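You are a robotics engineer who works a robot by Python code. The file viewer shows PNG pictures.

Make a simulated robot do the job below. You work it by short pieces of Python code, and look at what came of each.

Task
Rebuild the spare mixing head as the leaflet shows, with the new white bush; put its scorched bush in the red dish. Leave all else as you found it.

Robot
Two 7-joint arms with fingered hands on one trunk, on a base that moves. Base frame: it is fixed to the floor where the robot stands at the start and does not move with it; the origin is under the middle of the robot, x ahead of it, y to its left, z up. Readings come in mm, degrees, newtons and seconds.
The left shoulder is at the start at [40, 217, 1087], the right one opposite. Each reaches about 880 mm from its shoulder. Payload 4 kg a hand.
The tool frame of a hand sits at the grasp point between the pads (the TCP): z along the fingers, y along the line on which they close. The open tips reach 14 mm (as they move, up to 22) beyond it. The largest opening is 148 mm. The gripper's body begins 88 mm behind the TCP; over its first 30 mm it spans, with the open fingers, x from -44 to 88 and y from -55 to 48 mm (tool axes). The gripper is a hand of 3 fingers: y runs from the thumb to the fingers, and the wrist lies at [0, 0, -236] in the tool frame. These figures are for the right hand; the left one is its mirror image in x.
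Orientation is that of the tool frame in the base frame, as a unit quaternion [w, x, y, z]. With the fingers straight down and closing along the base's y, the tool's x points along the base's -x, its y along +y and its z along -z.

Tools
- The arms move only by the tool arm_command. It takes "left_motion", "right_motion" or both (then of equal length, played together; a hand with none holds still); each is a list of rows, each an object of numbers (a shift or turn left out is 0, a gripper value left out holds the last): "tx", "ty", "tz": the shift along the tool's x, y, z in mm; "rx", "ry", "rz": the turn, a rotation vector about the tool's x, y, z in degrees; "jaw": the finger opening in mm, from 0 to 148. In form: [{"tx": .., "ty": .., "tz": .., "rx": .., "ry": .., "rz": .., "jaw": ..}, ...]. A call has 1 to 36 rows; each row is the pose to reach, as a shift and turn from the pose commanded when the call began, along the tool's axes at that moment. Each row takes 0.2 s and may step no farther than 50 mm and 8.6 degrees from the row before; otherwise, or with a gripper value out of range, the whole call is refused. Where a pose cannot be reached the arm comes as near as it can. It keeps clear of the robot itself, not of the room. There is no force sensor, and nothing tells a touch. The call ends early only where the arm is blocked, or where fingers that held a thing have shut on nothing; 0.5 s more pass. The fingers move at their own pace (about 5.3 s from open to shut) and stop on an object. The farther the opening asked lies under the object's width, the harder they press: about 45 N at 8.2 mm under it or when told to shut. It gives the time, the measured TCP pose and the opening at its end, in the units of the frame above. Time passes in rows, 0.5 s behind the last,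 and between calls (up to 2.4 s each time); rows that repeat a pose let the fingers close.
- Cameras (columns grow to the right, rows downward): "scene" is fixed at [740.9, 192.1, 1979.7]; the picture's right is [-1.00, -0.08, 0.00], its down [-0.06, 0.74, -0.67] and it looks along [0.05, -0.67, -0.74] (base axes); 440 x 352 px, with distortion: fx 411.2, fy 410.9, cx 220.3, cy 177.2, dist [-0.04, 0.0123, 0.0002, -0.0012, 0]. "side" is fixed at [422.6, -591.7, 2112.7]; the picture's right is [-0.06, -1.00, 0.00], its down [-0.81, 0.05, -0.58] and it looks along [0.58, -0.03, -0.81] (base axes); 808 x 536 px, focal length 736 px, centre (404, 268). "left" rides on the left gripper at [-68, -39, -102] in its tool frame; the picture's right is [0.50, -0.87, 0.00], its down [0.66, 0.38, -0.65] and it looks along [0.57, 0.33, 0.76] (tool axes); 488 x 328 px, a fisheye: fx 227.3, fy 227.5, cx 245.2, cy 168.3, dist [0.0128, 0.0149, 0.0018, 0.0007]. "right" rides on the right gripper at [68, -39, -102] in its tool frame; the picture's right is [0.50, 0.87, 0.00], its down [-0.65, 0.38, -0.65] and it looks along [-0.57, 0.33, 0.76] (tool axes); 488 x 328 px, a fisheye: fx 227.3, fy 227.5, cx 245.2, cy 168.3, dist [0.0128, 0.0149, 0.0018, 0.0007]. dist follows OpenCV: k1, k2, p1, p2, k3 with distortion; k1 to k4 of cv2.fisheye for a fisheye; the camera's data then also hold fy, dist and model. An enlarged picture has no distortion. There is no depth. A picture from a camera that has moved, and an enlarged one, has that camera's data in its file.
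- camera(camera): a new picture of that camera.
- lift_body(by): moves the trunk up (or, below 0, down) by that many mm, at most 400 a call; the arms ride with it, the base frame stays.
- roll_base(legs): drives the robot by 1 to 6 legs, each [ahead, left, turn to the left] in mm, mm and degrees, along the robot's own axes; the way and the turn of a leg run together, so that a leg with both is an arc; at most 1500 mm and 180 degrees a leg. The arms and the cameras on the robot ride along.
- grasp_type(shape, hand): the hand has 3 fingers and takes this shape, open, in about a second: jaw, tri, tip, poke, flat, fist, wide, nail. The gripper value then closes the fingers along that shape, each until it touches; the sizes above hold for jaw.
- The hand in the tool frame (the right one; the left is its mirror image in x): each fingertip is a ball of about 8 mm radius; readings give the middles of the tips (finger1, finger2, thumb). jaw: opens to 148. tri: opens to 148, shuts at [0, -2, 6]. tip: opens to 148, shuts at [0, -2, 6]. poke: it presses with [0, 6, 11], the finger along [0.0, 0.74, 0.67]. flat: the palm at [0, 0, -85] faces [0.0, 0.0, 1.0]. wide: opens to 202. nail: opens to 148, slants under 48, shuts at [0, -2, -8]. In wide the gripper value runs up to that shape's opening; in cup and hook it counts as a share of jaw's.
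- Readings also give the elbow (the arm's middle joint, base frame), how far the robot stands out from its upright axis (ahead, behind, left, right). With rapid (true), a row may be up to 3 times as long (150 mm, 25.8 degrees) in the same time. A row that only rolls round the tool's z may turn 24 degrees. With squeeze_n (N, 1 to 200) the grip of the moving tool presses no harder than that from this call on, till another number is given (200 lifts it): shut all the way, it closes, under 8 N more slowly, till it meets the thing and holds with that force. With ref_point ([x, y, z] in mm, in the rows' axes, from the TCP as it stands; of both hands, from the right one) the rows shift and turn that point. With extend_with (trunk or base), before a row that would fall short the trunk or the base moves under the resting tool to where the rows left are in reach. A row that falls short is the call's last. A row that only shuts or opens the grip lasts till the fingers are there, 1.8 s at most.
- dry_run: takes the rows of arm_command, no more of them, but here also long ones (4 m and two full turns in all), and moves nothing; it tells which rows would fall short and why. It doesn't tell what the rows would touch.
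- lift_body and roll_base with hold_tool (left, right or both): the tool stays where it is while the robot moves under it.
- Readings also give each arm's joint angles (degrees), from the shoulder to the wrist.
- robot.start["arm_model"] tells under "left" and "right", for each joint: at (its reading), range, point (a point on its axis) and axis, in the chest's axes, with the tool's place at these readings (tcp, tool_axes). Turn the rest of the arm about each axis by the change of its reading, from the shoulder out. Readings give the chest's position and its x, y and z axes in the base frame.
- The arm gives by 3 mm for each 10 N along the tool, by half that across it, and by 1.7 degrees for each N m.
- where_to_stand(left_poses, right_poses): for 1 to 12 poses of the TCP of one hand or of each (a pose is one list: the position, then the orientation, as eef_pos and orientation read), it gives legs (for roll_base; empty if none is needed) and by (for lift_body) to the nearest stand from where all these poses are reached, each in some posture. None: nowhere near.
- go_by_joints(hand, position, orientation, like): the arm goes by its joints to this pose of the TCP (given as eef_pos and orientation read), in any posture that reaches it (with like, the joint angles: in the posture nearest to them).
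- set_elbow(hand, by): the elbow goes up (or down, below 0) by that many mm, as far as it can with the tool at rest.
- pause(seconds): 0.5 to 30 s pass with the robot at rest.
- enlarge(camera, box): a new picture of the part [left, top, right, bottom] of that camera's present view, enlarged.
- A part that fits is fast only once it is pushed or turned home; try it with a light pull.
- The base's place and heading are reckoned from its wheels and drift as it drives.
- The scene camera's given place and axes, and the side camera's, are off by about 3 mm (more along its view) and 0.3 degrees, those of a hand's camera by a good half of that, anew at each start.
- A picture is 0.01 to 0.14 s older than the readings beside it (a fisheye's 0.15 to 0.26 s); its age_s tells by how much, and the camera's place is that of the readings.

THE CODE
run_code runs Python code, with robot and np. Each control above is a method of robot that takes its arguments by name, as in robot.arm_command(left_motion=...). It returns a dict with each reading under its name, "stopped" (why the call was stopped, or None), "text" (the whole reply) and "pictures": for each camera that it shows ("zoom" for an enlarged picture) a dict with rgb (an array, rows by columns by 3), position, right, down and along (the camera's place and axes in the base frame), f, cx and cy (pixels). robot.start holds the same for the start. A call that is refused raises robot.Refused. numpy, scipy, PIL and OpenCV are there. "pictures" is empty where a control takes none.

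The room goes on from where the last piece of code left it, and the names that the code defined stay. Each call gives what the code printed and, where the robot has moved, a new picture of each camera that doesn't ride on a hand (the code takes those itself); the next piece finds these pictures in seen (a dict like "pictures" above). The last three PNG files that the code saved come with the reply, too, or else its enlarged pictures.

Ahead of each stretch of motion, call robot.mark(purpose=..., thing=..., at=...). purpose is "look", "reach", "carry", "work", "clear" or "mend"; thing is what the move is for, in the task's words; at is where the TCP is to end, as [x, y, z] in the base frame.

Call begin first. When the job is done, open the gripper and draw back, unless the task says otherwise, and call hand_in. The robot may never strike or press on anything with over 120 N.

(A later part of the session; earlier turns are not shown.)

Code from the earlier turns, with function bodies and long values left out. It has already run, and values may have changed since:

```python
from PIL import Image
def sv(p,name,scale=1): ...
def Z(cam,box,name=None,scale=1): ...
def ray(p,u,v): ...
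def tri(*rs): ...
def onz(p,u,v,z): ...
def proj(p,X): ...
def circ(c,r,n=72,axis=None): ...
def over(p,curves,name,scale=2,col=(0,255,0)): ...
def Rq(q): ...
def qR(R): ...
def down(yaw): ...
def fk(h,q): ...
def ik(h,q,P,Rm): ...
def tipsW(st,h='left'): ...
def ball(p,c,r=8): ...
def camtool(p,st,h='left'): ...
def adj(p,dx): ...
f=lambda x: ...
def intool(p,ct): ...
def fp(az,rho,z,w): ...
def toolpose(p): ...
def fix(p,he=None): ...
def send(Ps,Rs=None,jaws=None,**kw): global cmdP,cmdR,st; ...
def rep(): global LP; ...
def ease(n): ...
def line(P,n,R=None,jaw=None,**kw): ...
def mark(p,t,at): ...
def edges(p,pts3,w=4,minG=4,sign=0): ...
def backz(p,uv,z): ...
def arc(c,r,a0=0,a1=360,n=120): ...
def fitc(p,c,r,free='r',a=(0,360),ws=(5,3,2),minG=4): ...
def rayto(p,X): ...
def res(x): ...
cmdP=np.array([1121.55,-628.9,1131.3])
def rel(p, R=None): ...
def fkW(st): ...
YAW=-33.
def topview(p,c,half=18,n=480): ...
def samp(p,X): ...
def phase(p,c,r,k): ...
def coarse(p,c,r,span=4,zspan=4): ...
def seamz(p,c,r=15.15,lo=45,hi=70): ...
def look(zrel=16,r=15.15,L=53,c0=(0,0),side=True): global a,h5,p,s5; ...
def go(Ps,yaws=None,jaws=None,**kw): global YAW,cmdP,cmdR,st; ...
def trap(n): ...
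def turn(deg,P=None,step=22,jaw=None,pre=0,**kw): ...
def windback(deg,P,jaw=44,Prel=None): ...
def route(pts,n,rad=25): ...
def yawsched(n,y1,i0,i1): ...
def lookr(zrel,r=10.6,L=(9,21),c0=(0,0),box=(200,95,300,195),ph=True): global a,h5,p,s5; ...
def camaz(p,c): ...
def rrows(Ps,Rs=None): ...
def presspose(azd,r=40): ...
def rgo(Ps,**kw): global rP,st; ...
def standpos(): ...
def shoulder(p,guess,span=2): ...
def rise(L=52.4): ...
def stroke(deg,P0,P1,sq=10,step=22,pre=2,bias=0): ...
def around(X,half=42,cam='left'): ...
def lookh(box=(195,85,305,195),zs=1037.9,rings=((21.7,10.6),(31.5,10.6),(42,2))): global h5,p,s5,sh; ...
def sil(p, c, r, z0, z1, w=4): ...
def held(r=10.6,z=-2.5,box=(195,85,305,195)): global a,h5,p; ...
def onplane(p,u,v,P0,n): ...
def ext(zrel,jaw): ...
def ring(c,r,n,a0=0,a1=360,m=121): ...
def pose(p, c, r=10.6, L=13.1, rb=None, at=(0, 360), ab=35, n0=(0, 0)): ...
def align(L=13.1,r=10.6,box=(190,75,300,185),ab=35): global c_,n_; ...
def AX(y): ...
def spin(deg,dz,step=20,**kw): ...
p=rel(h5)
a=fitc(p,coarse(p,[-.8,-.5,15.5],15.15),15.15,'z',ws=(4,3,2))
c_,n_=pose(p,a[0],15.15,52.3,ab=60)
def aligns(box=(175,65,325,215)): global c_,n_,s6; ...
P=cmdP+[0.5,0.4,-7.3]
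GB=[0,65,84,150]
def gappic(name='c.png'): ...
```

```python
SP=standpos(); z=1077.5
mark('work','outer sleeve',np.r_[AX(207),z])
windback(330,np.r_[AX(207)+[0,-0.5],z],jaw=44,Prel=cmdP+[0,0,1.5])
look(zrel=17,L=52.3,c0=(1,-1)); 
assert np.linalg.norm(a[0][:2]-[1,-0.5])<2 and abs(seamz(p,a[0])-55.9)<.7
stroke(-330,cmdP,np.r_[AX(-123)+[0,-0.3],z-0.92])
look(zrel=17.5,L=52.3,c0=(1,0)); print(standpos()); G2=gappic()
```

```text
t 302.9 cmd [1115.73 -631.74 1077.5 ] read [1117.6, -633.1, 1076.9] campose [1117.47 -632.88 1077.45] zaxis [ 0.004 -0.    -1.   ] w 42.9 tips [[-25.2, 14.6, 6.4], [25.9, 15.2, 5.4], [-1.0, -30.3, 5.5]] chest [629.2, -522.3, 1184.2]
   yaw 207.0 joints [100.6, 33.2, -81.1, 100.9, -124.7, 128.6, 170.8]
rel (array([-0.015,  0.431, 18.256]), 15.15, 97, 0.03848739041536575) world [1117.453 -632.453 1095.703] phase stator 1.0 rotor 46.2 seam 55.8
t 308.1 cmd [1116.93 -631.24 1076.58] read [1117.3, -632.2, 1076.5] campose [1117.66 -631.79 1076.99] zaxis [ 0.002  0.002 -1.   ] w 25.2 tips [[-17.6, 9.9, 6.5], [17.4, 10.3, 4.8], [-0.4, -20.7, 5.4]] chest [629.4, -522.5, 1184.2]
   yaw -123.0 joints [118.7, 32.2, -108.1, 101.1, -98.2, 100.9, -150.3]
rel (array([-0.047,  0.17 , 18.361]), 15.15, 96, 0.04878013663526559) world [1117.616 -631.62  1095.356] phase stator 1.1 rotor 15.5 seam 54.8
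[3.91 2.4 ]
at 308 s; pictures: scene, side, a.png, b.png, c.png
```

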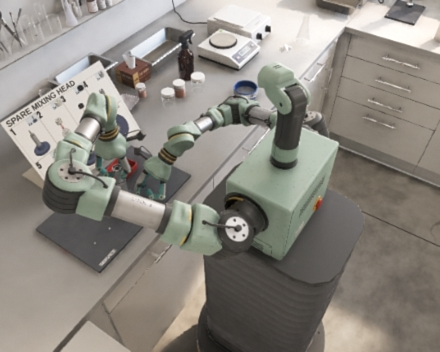

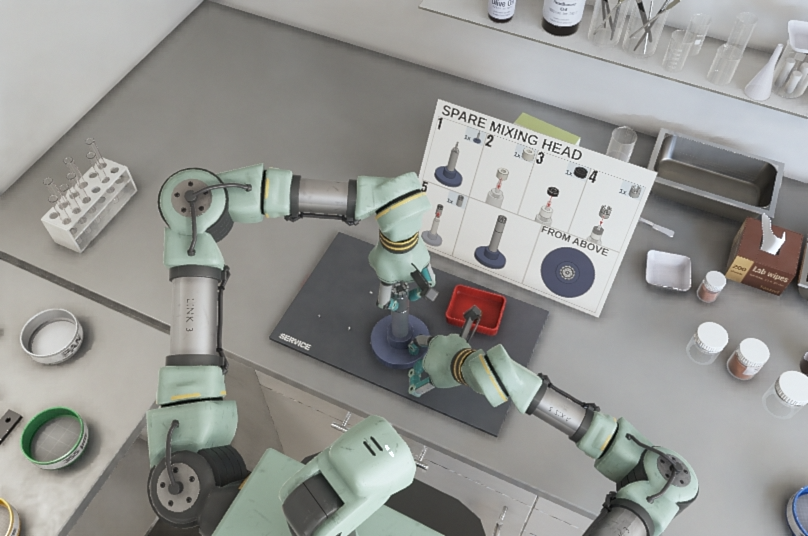

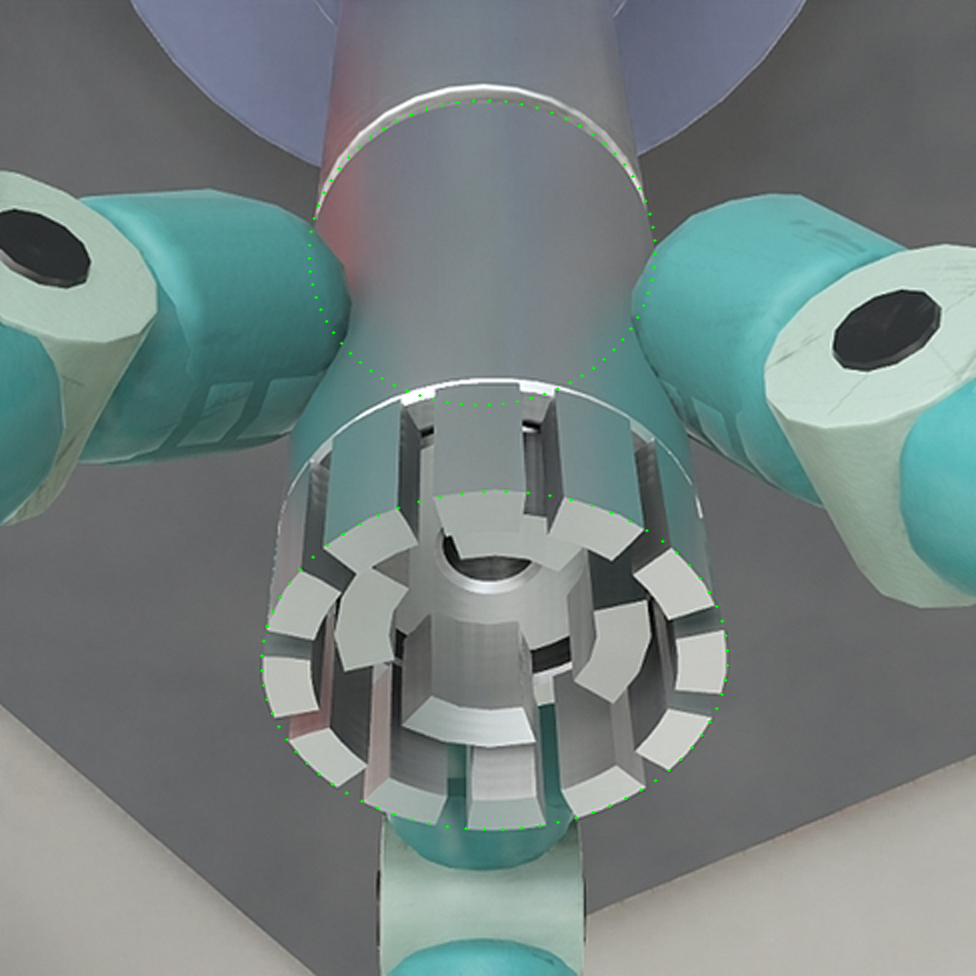

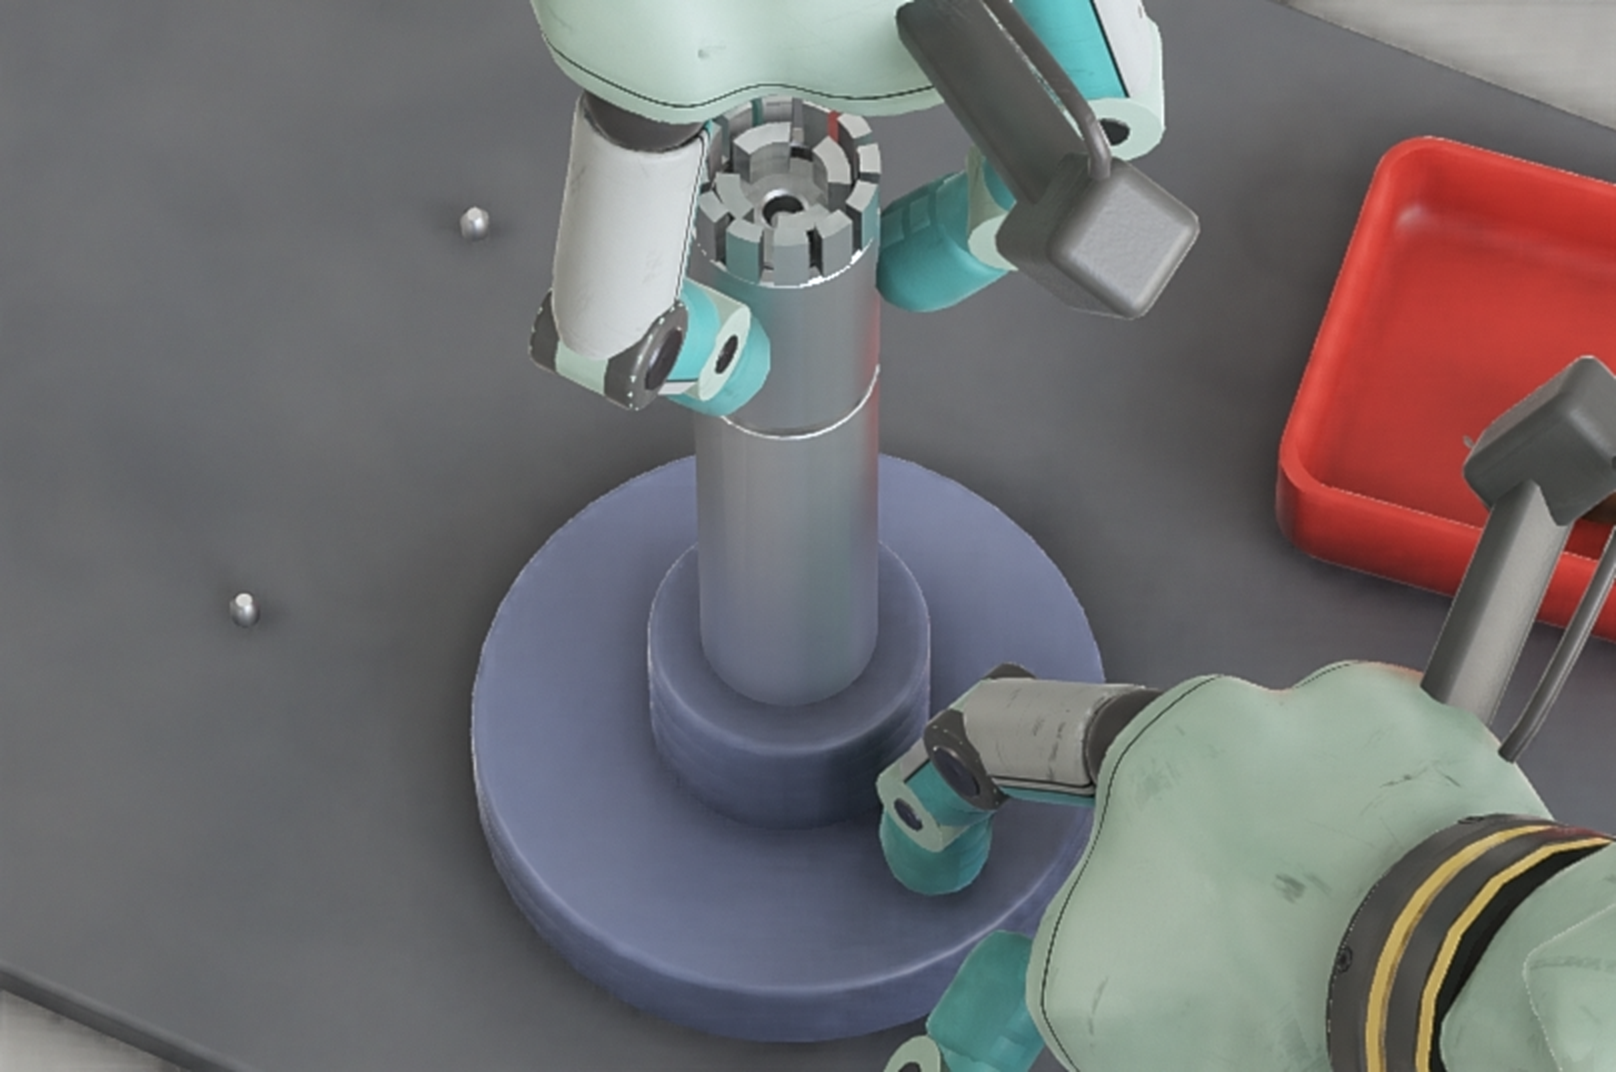

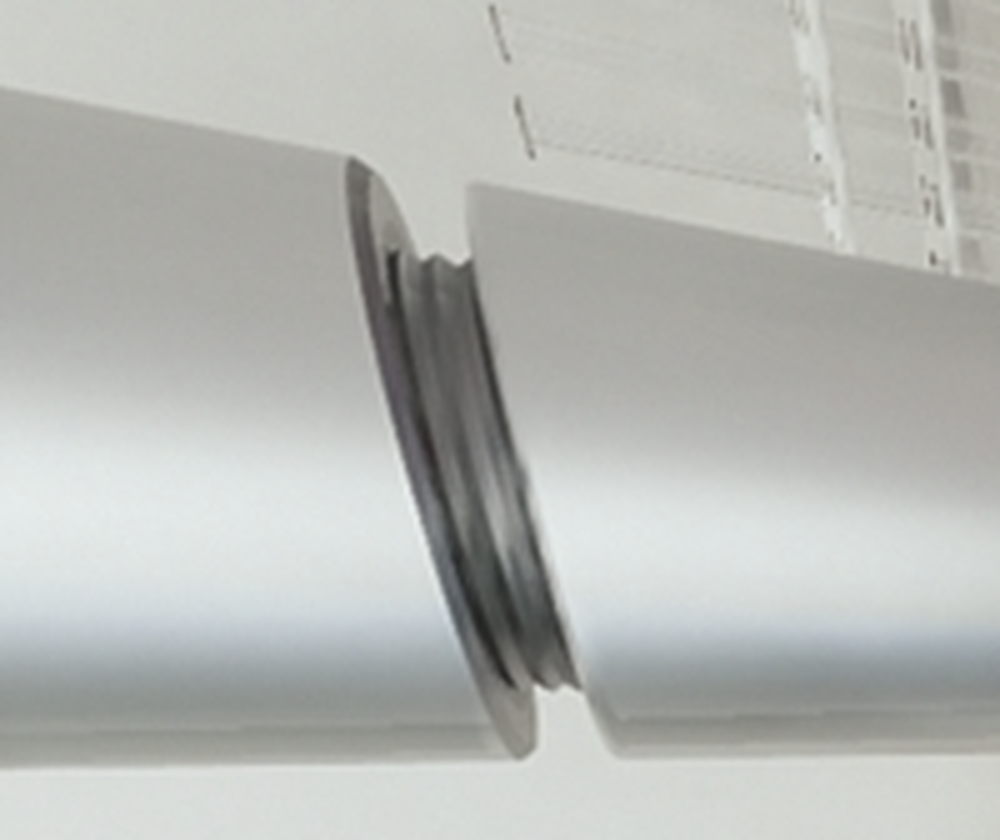

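```python
sm=seamz(p,a[0])
for i in range(2):
    SP=standpos(); z=cmdP[2]+0.2
    mark('work','outer sleeve',np.r_[AX(207),z])
    windback(330,np.r_[AX(207)+[-0.5,-0.2],z],jaw=44)
    stroke(-330,cmdP,np.r_[AX(-123)+[-0.5,-0.3],z-0.92])
    look(zrel=18,L=52.3,c0=(0.5,0)); print(standpos()); s0=sm; sm=seamz(p,a[0]); G3=gappic()
    assert 0.5<s0-sm<1.4
```

```text
t 313.0 cmd [1115.41 -631.5  1076.78] read [1116.1, -633.1, 1074.8] campose [1117.45 -632.38 1075.23] zaxis [ 0.004  0.001 -1.   ] w 43.0 tips [[-26.2, 15.7, 6.2], [25.3, 14.5, 5.5], [0.9, -30.5, 5.9]] chest [628.2, -521.7, 1184.7]
   yaw 207.0 joints [99.9, 33.1, -80.4, 101.0, -125.7, 129.4, 170.5]
t 317.9 cmd [1116.61 -631.3  1075.86] read [1116.5, -632.9, 1074.9] campose [1117.29 -633.12 1074.62] zaxis [-0.004  0.001 -1.   ] w 22.8 tips [[-17.6, 9.6, 5.8], [17.1, 9.7, 5.8], [-0.1, -20.1, 6.0]] chest [628.3, -521.6, 1184.7]
   yaw -123.0 joints [118.2, 32.2, -107.9, 101.1, -98.2, 100.9, -150.2]
rel (array([ 0.52 ,  0.118, 18.706]), 15.15, 96, 0.040177460926580366) world [1117.811 -633.006 1093.328] phase stator 1.0 rotor 18.7 seam 54.3
[3.81 2.56]
t 322.8 cmd [1115.31 -631.34 1076.06] read [1115.7, -632.2, 1076.4] campose [1114.98 -632.05 1075.8 ] zaxis [ 0.007 -0.004 -1.   ] w 44.1 tips [[-25.5, 14.9, 6.3], [26.2, 15.6, 6.4], [0.0, -30.5, 6.0]] chest [628.1, -521.7, 1184.7]
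   yaw 207.0 joints [100.6, 33.6, -81.5, 101.7, -124.2, 127.6, 171.8]
t 327.7 cmd [1116.51 -631.14 1075.14] read [1116.2, -631.6, 1073.8] campose [1116.62 -632.59 1074.09] zaxis [-0.001 -0.001 -1.   ] w 26.8 tips [[-17.6, 8.8, 5.5], [17.8, 9.9, 5.0], [0.4, -20.1, 4.5]] chest [627.9, -521.5, 1184.7]
   yaw -123.0 joints [118.4, 32.2, -108.2, 101.2, -98.0, 100.4, -149.9]
rel (array([ 1.214,  0.085, 18.574]), 15.15, 93, 0.03226288706152047) world [1117.833 -632.503 1092.662] phase stator 0.7 rotor 17.5 seam 53.5
[3.83 2.57]
at 328 s; pictures: scene, side, a.png, b.png, c.png
```

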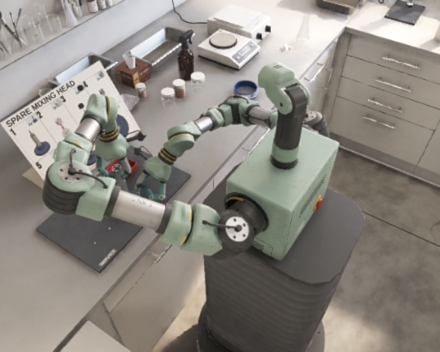

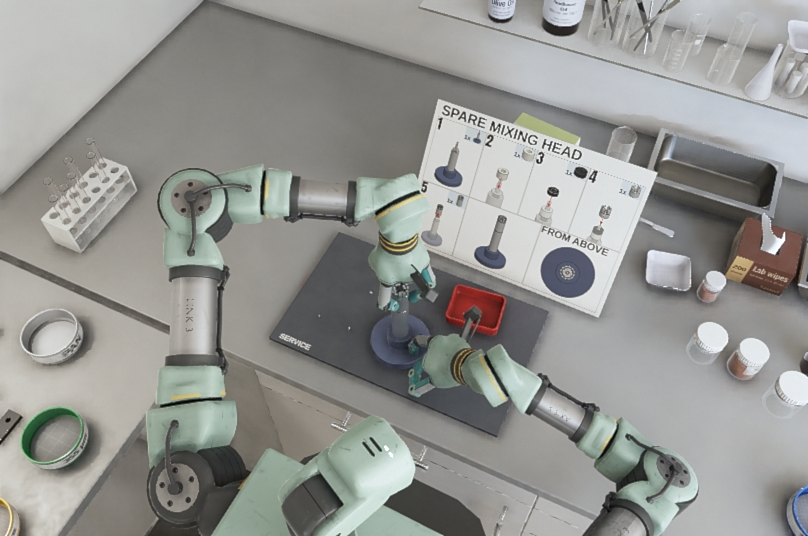

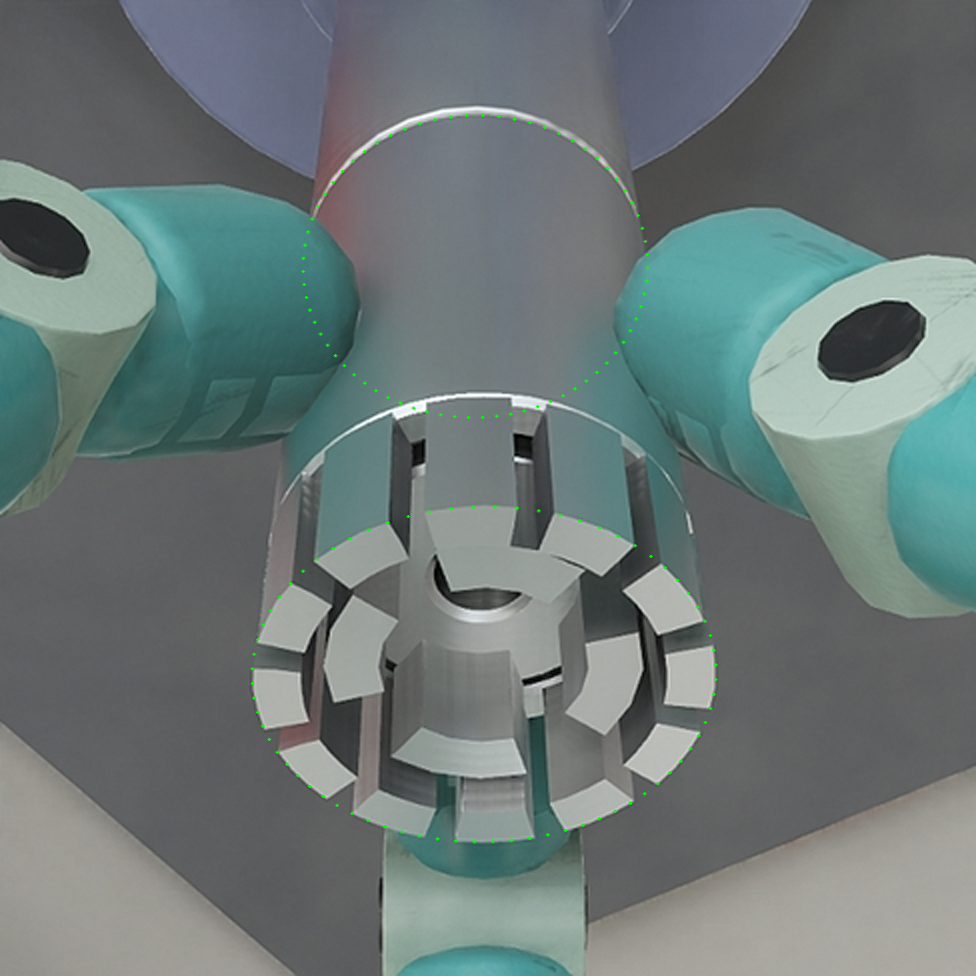

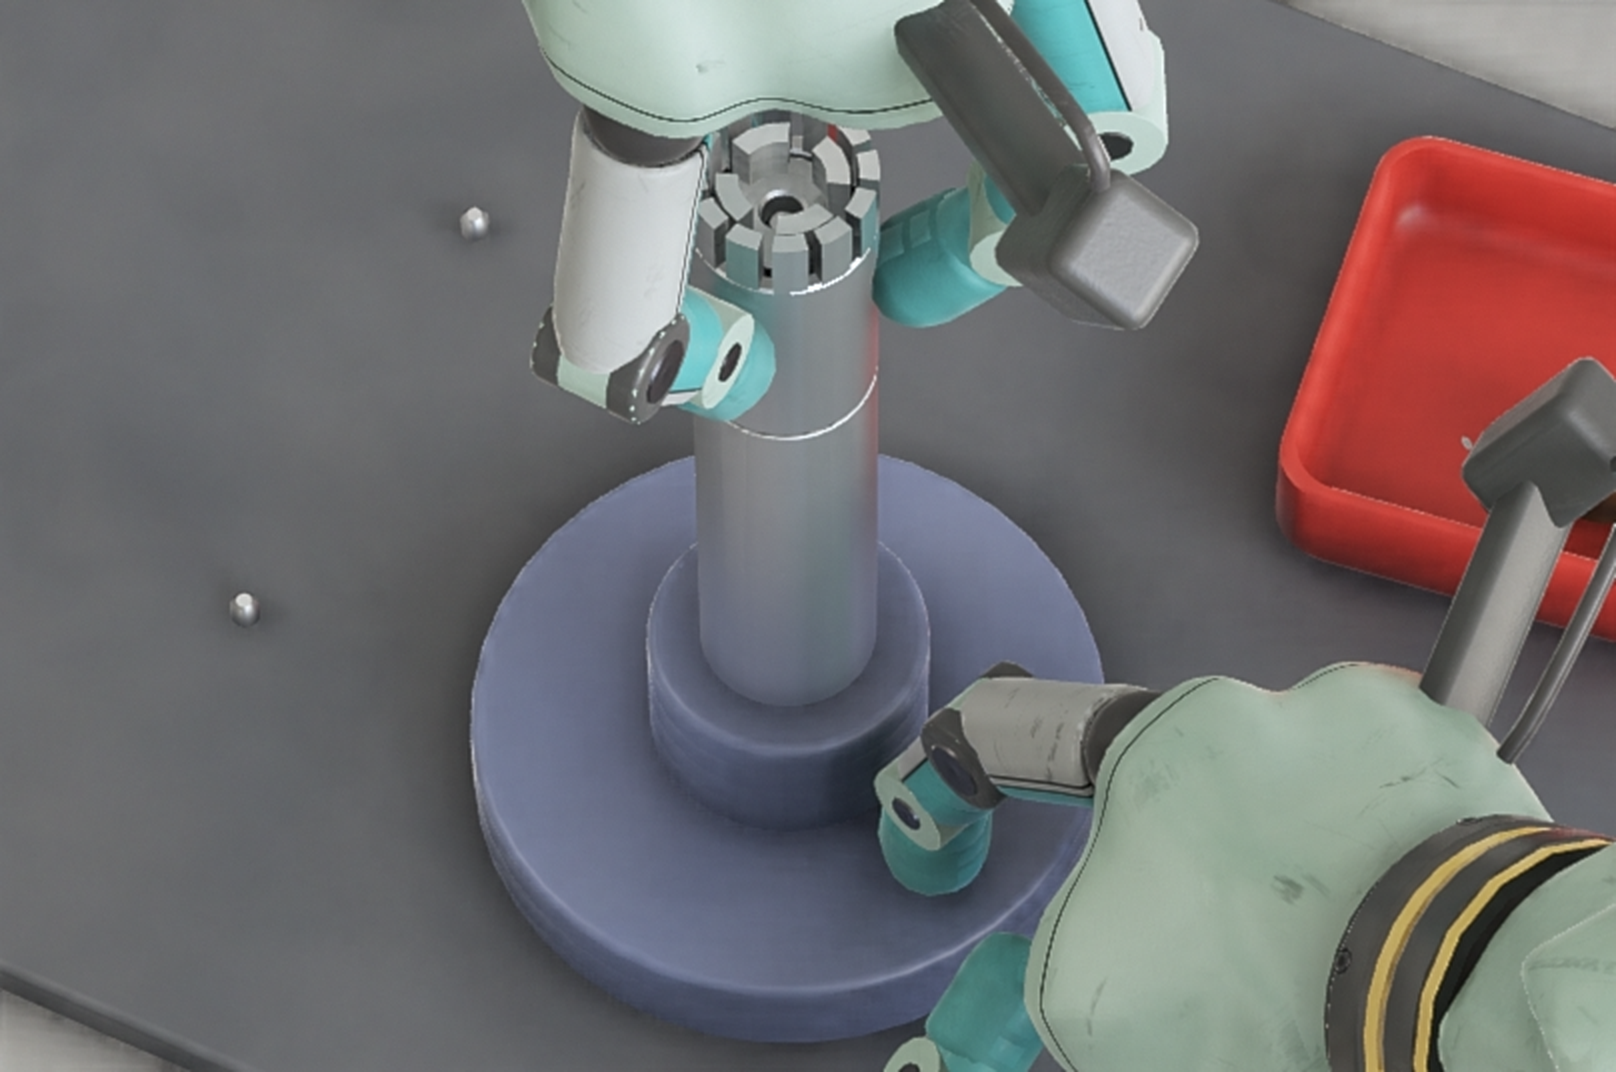

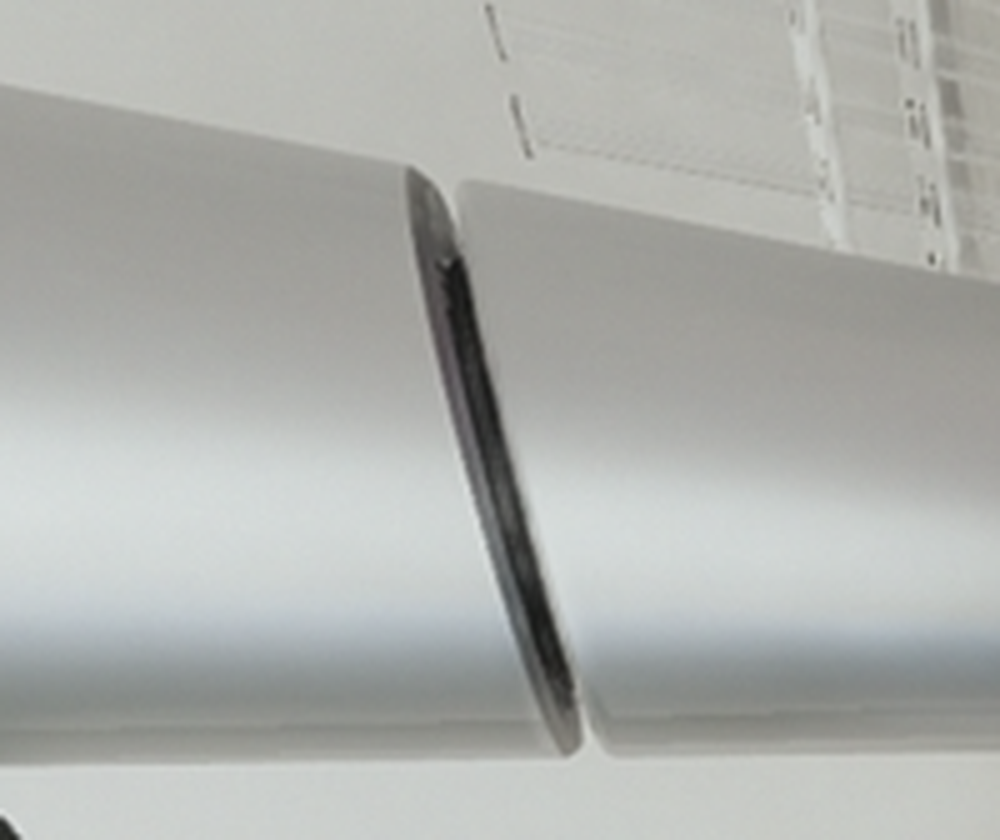

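```python
SP=standpos(); z=cmdP[2]+0.3
mark('work','outer sleeve',np.r_[AX(207),z])
windback(330,np.r_[AX(207)+[-0.4,-0.2],z],jaw=44)
look(zrel=18,L=52.3,c0=(0.5,0))
stroke(-210,cmdP,np.r_[AX(-3)+[-0.5,0],z-0.6],step=18)
look(zrel=18,L=52.3,c0=(-.8,.6)); print(standpos()); G4=gappic()
```

```text
t 332.6 cmd [1115.43 -631.33 1075.44] read [1116.4, -631.3, 1075.2] campose [1116.65 -630.75 1075.36] zaxis [ 0.003 -0.002 -1.   ] w 43.6 tips [[-26.1, 14.3, 6.2], [26.1, 15.2, 5.5], [-0.5, -29.3, 6.2]] chest [628.2, -521.8, 1184.7]
   yaw 207.0 joints [101.3, 33.7, -82.4, 101.5, -122.9, 126.6, 172.2]
rel (array([ 0.814, -1.334, 16.889]), 15.15, 96, 0.04649731908694488) world [1117.464 -632.088 1092.247] phase stator 1.0 rotor 19.2 seam 53.1
t 337.0 cmd [1116.33 -631.37 1074.84] read [1115.7, -632.9, 1075.1] campose [1115.19 -632.82 1075.69] zaxis [-0.005  0.001 -1.   ] w 27.1 tips [[-17.8, 10.6, 4.8], [18.2, 10.6, 4.8], [-0.7, -19.6, 4.3]] chest [627.9, -521.8, 1184.7]
   yaw -3.0 joints [114.6, 33.0, -102.6, 101.1, -103.2, 105.8, -31.0]
rel (array([-0.805,  0.551, 17.742]), 15.15, 101, 0.0559477149602543) world [1114.385 -632.27  1093.429] phase stator 1.4 rotor 16.9 seam 52.4
[3.8  2.53]
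at 337 s; pictures: scene, side, a.png, b.png, c.png
```

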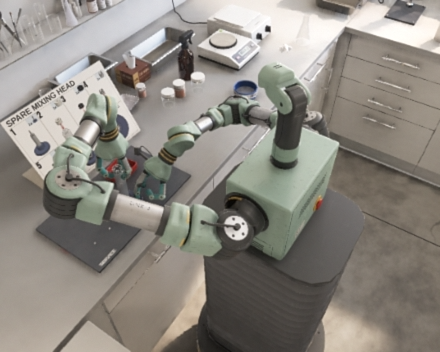

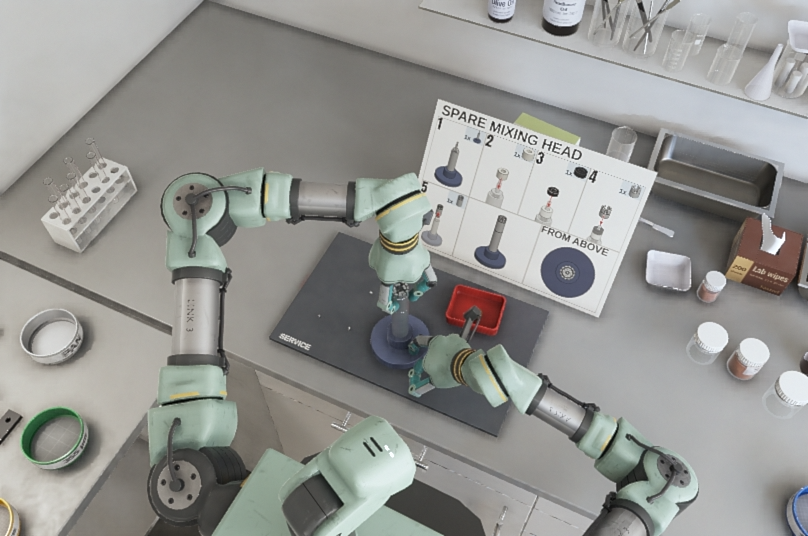

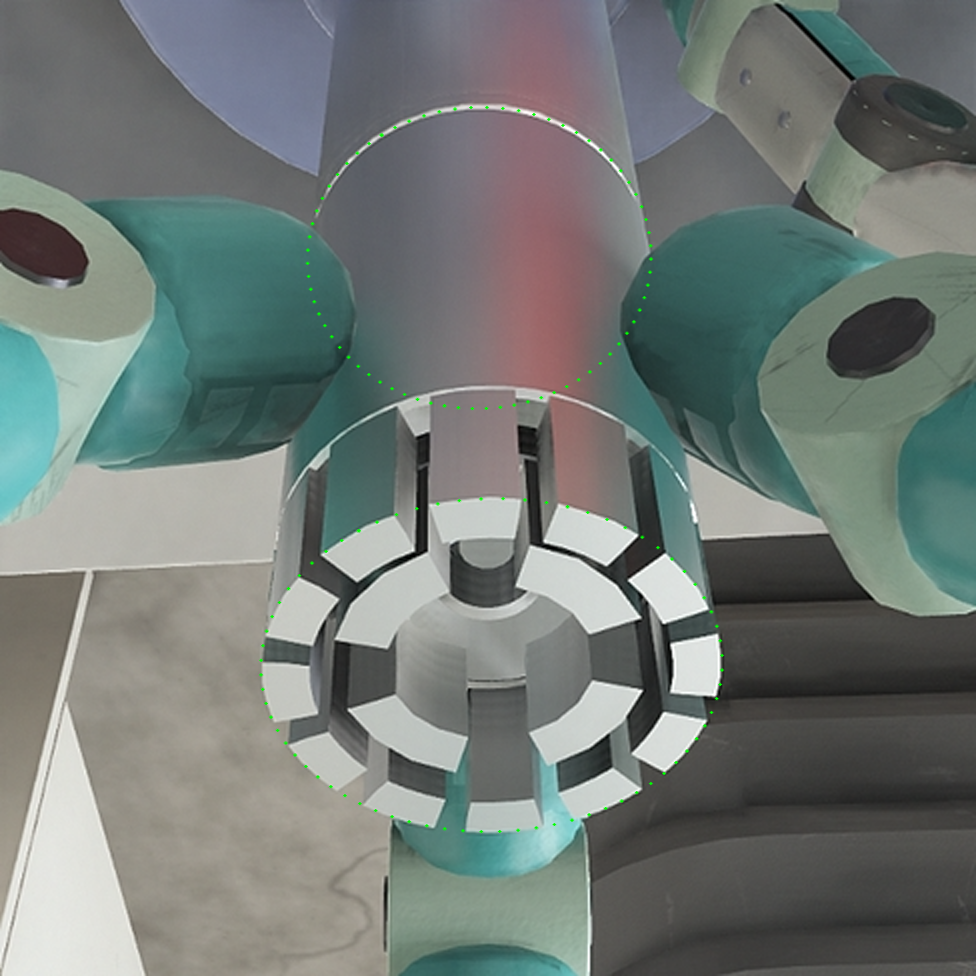

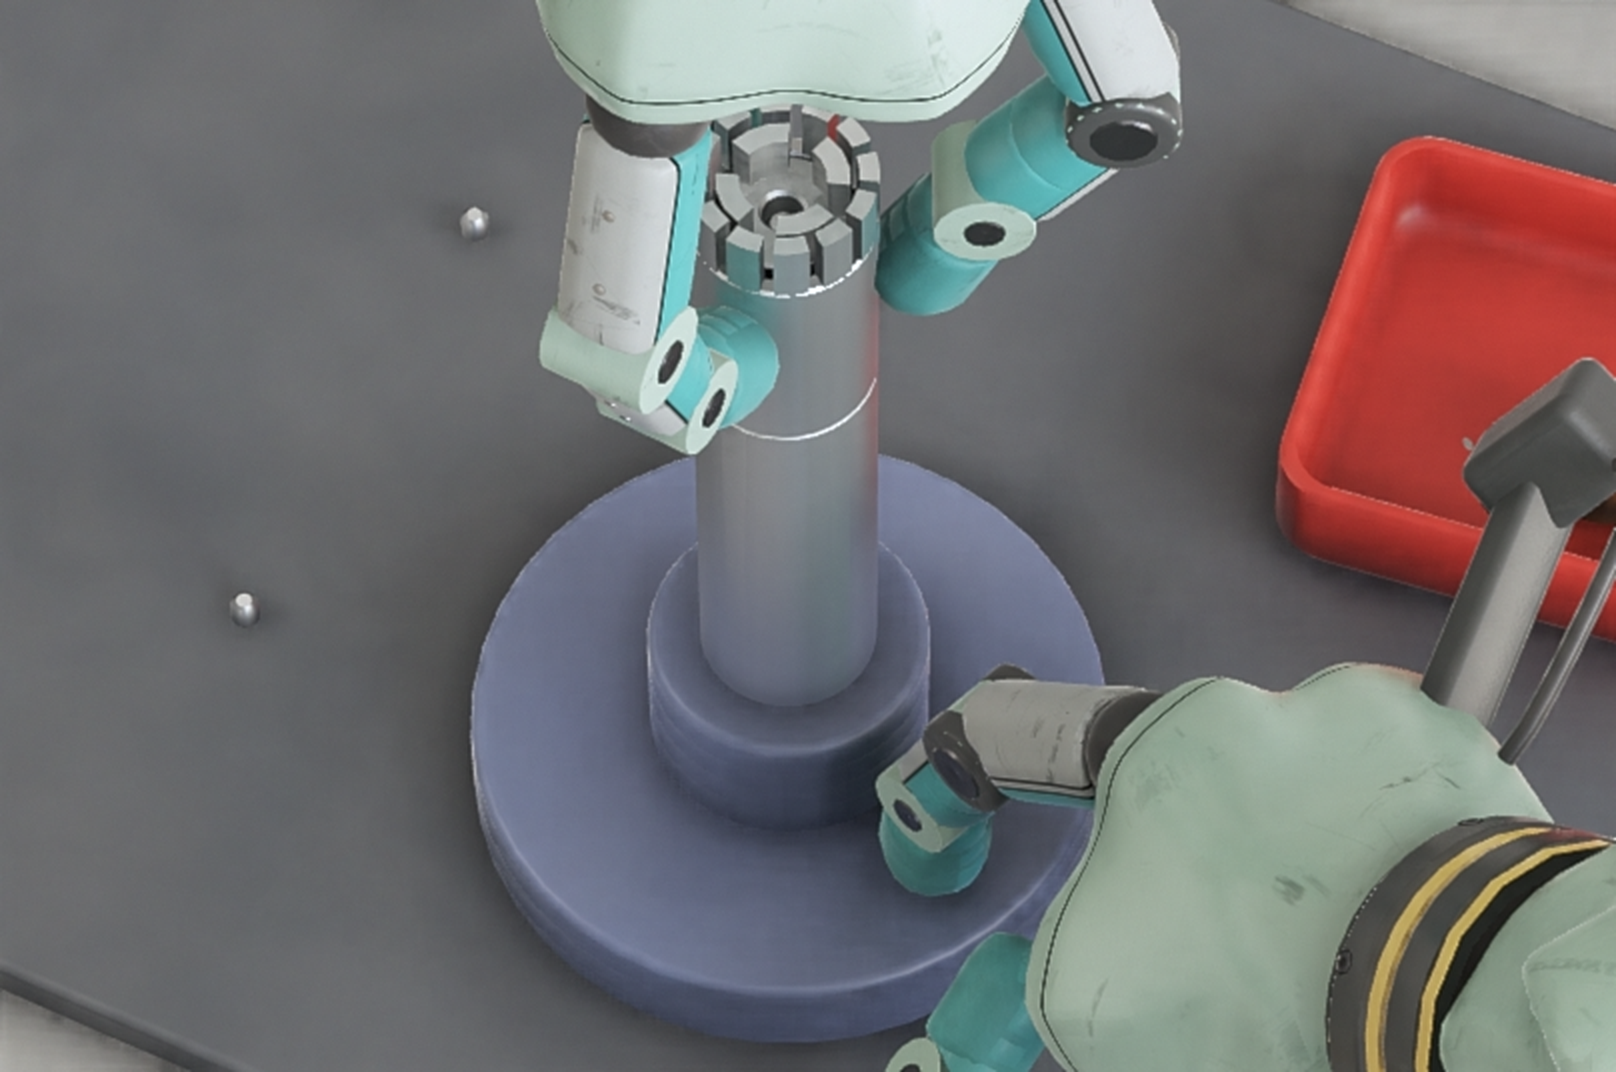

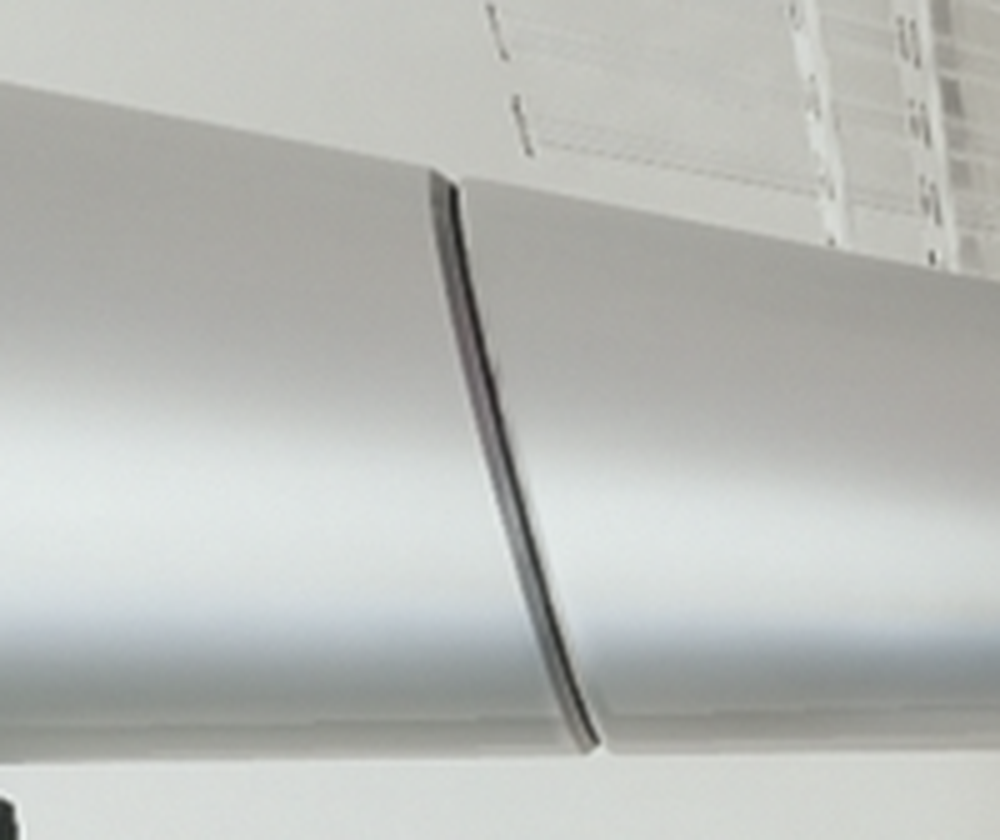

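```python
P0=cmdP.copy(); P1=np.r_[AX(-35)+[-0.4,0],cmdP[2]-0.1]
s=np.r_[0,trap(5)]
go([P0+(P1-P0)*k for k in s],[YAW-32*k for k in s],20,squeeze_n=20)
look(zrel=18,L=52.3,c0=(-.5,.8)); print(standpos()); G5=gappic()
```

```text
t 338.8 cmd [1116.57 -631.14 1074.74] read [1116.0, -632.8, 1074.7] campose [1116.05 -632.6  1073.9 ] zaxis [ 0.004 -0.003 -1.   ] w 26.2 tips [[-15.3, 12.1, 4.8], [19.3, 7.0, 4.9], [-0.7, -19.6, 4.3]] chest [628.1, -522.0, 1184.7]
   yaw -35.0 joints [115.9, 32.9, -104.4, 101.5, -101.8, 103.9, -61.9]
rel (array([-0.96 ,  1.176, 17.811]), 15.15, 91, 0.04015987836180379) world [1115.094 -631.425 1091.713] phase stator 13.8 rotor 16.1 seam 53.0
[3.94 2.61]
at 339 s; pictures: scene, side, a.png, b.png, c.png
```

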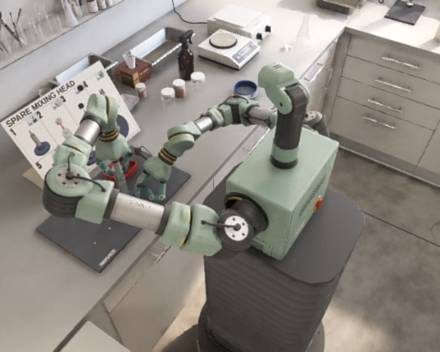

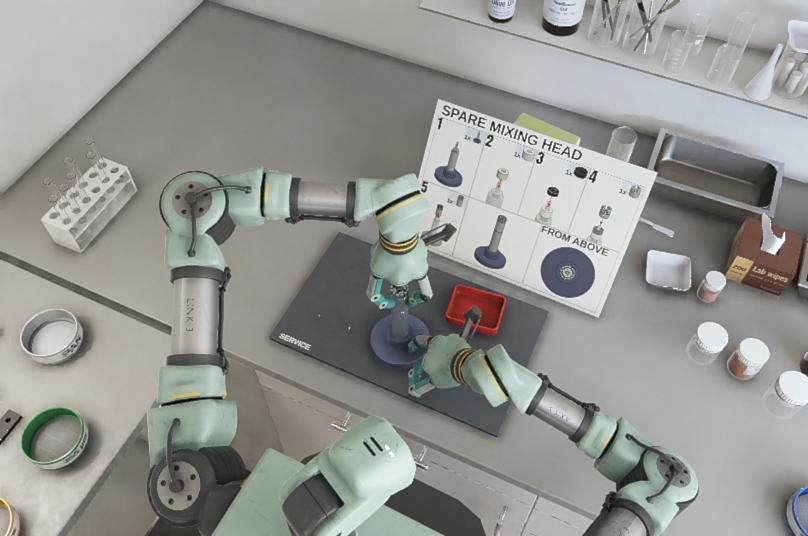

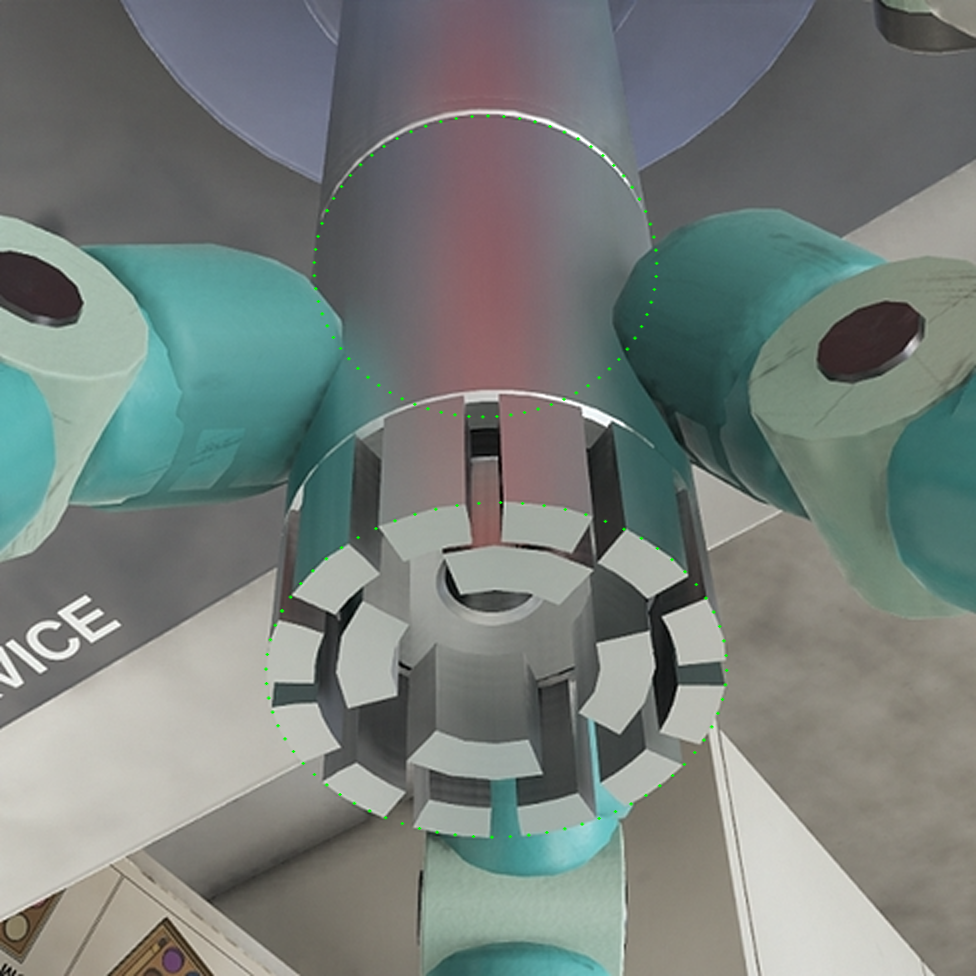

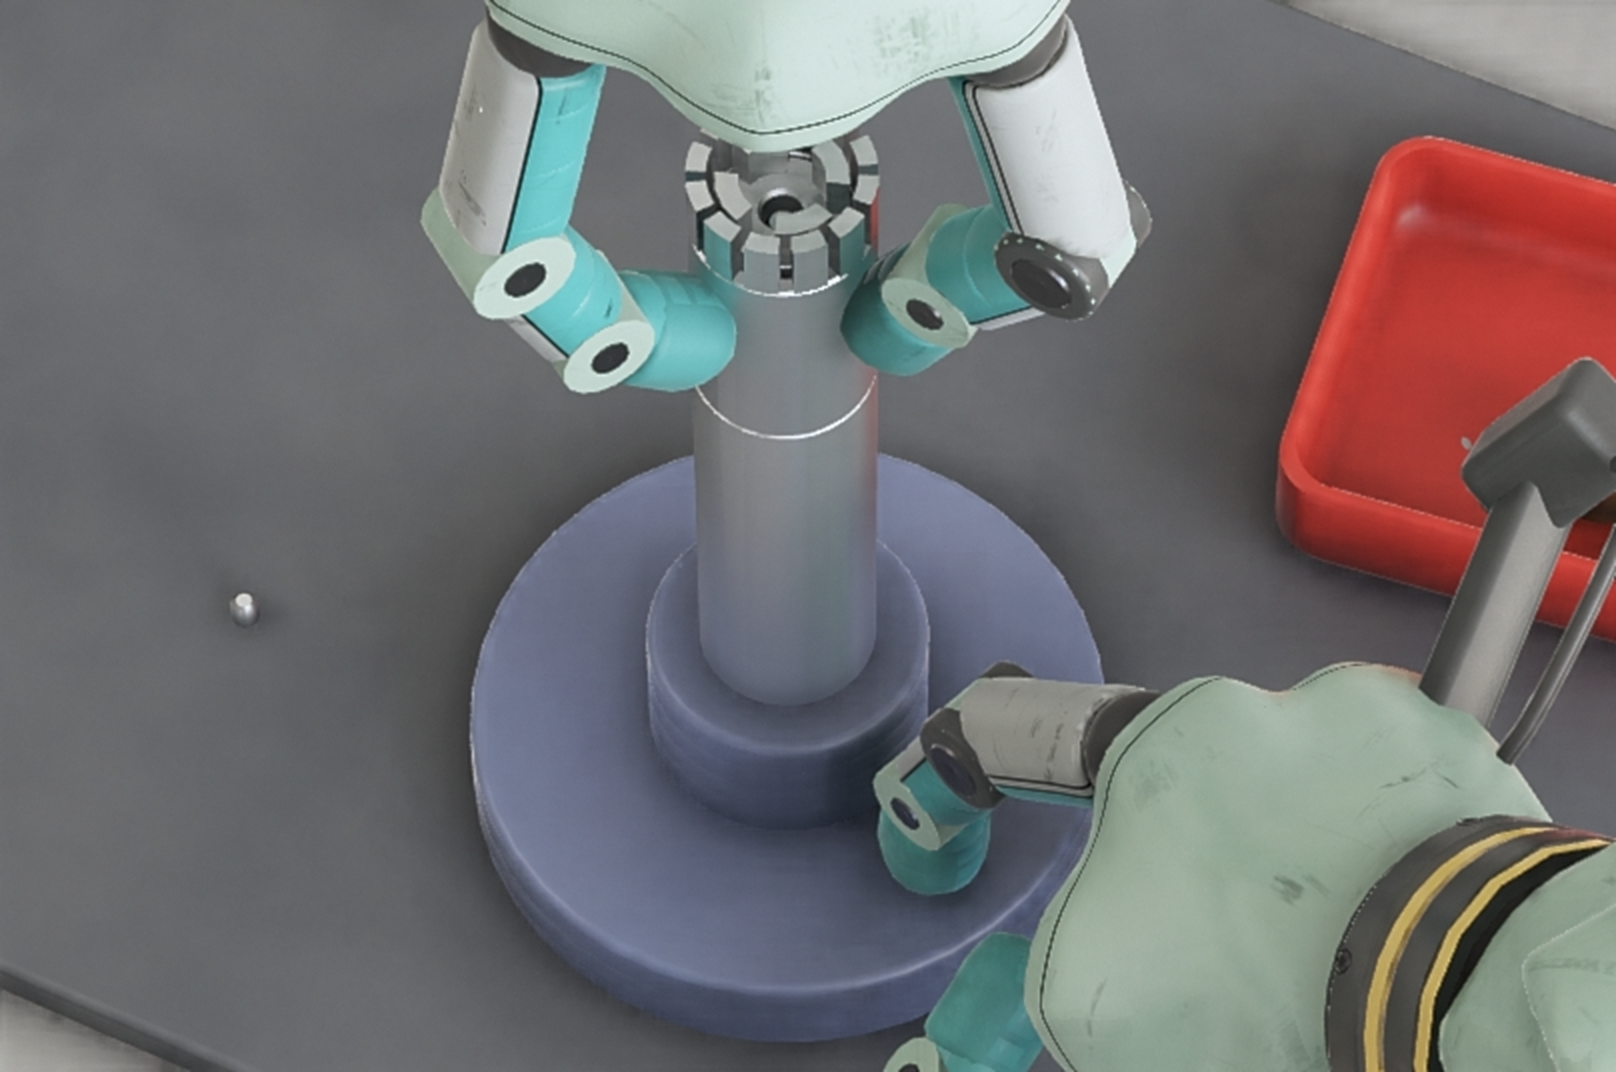

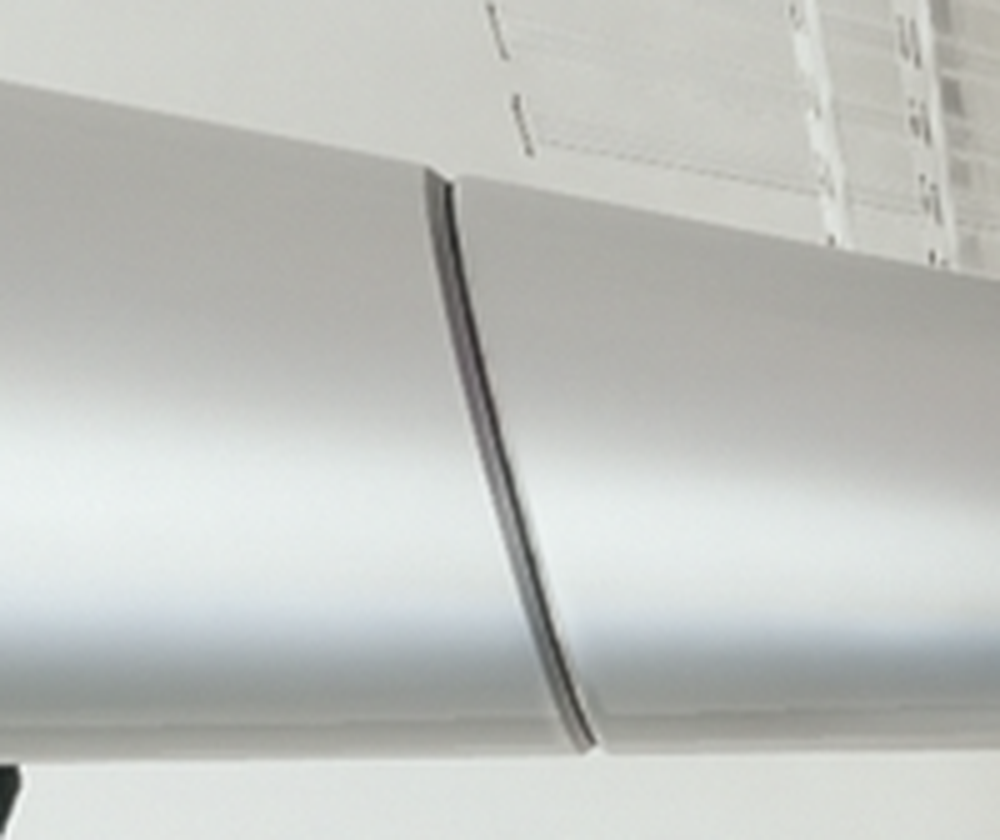

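```python
P=cmdP.copy()
go([P,P,P],[YAW-3,YAW-8,YAW-11],squeeze_n=22)
look(zrel=18,L=52.3,c0=(-.5,.8)); print(standpos()); G5=gappic()
```

```text
t 340.1 cmd [1116.57 -631.14 1074.74] read [1115.6, -632.2, 1074.5] campose [1116.35 -629.87 1074.18] zaxis [-0. -0. -1.] w 26.2 tips [[-16.3, 10.9, 4.6], [17.4, 7.5, 4.4], [-0.7, -19.6, 4.3]] chest [627.7, -521.8, 1184.7]
   yaw -46.0 joints [116.2, 32.9, -104.9, 101.3, -101.1, 103.4, -73.0]
rel (array([-0.348,  0.477, 18.119]), 15.15, 96, 0.04823773838276324) world [1116.004 -629.397 1092.303] phase stator 2.6 rotor 17.2 seam 52.4
[4.19 2.54]
at 340 s; pictures: scene, side, a.png, b.png, c.png
```

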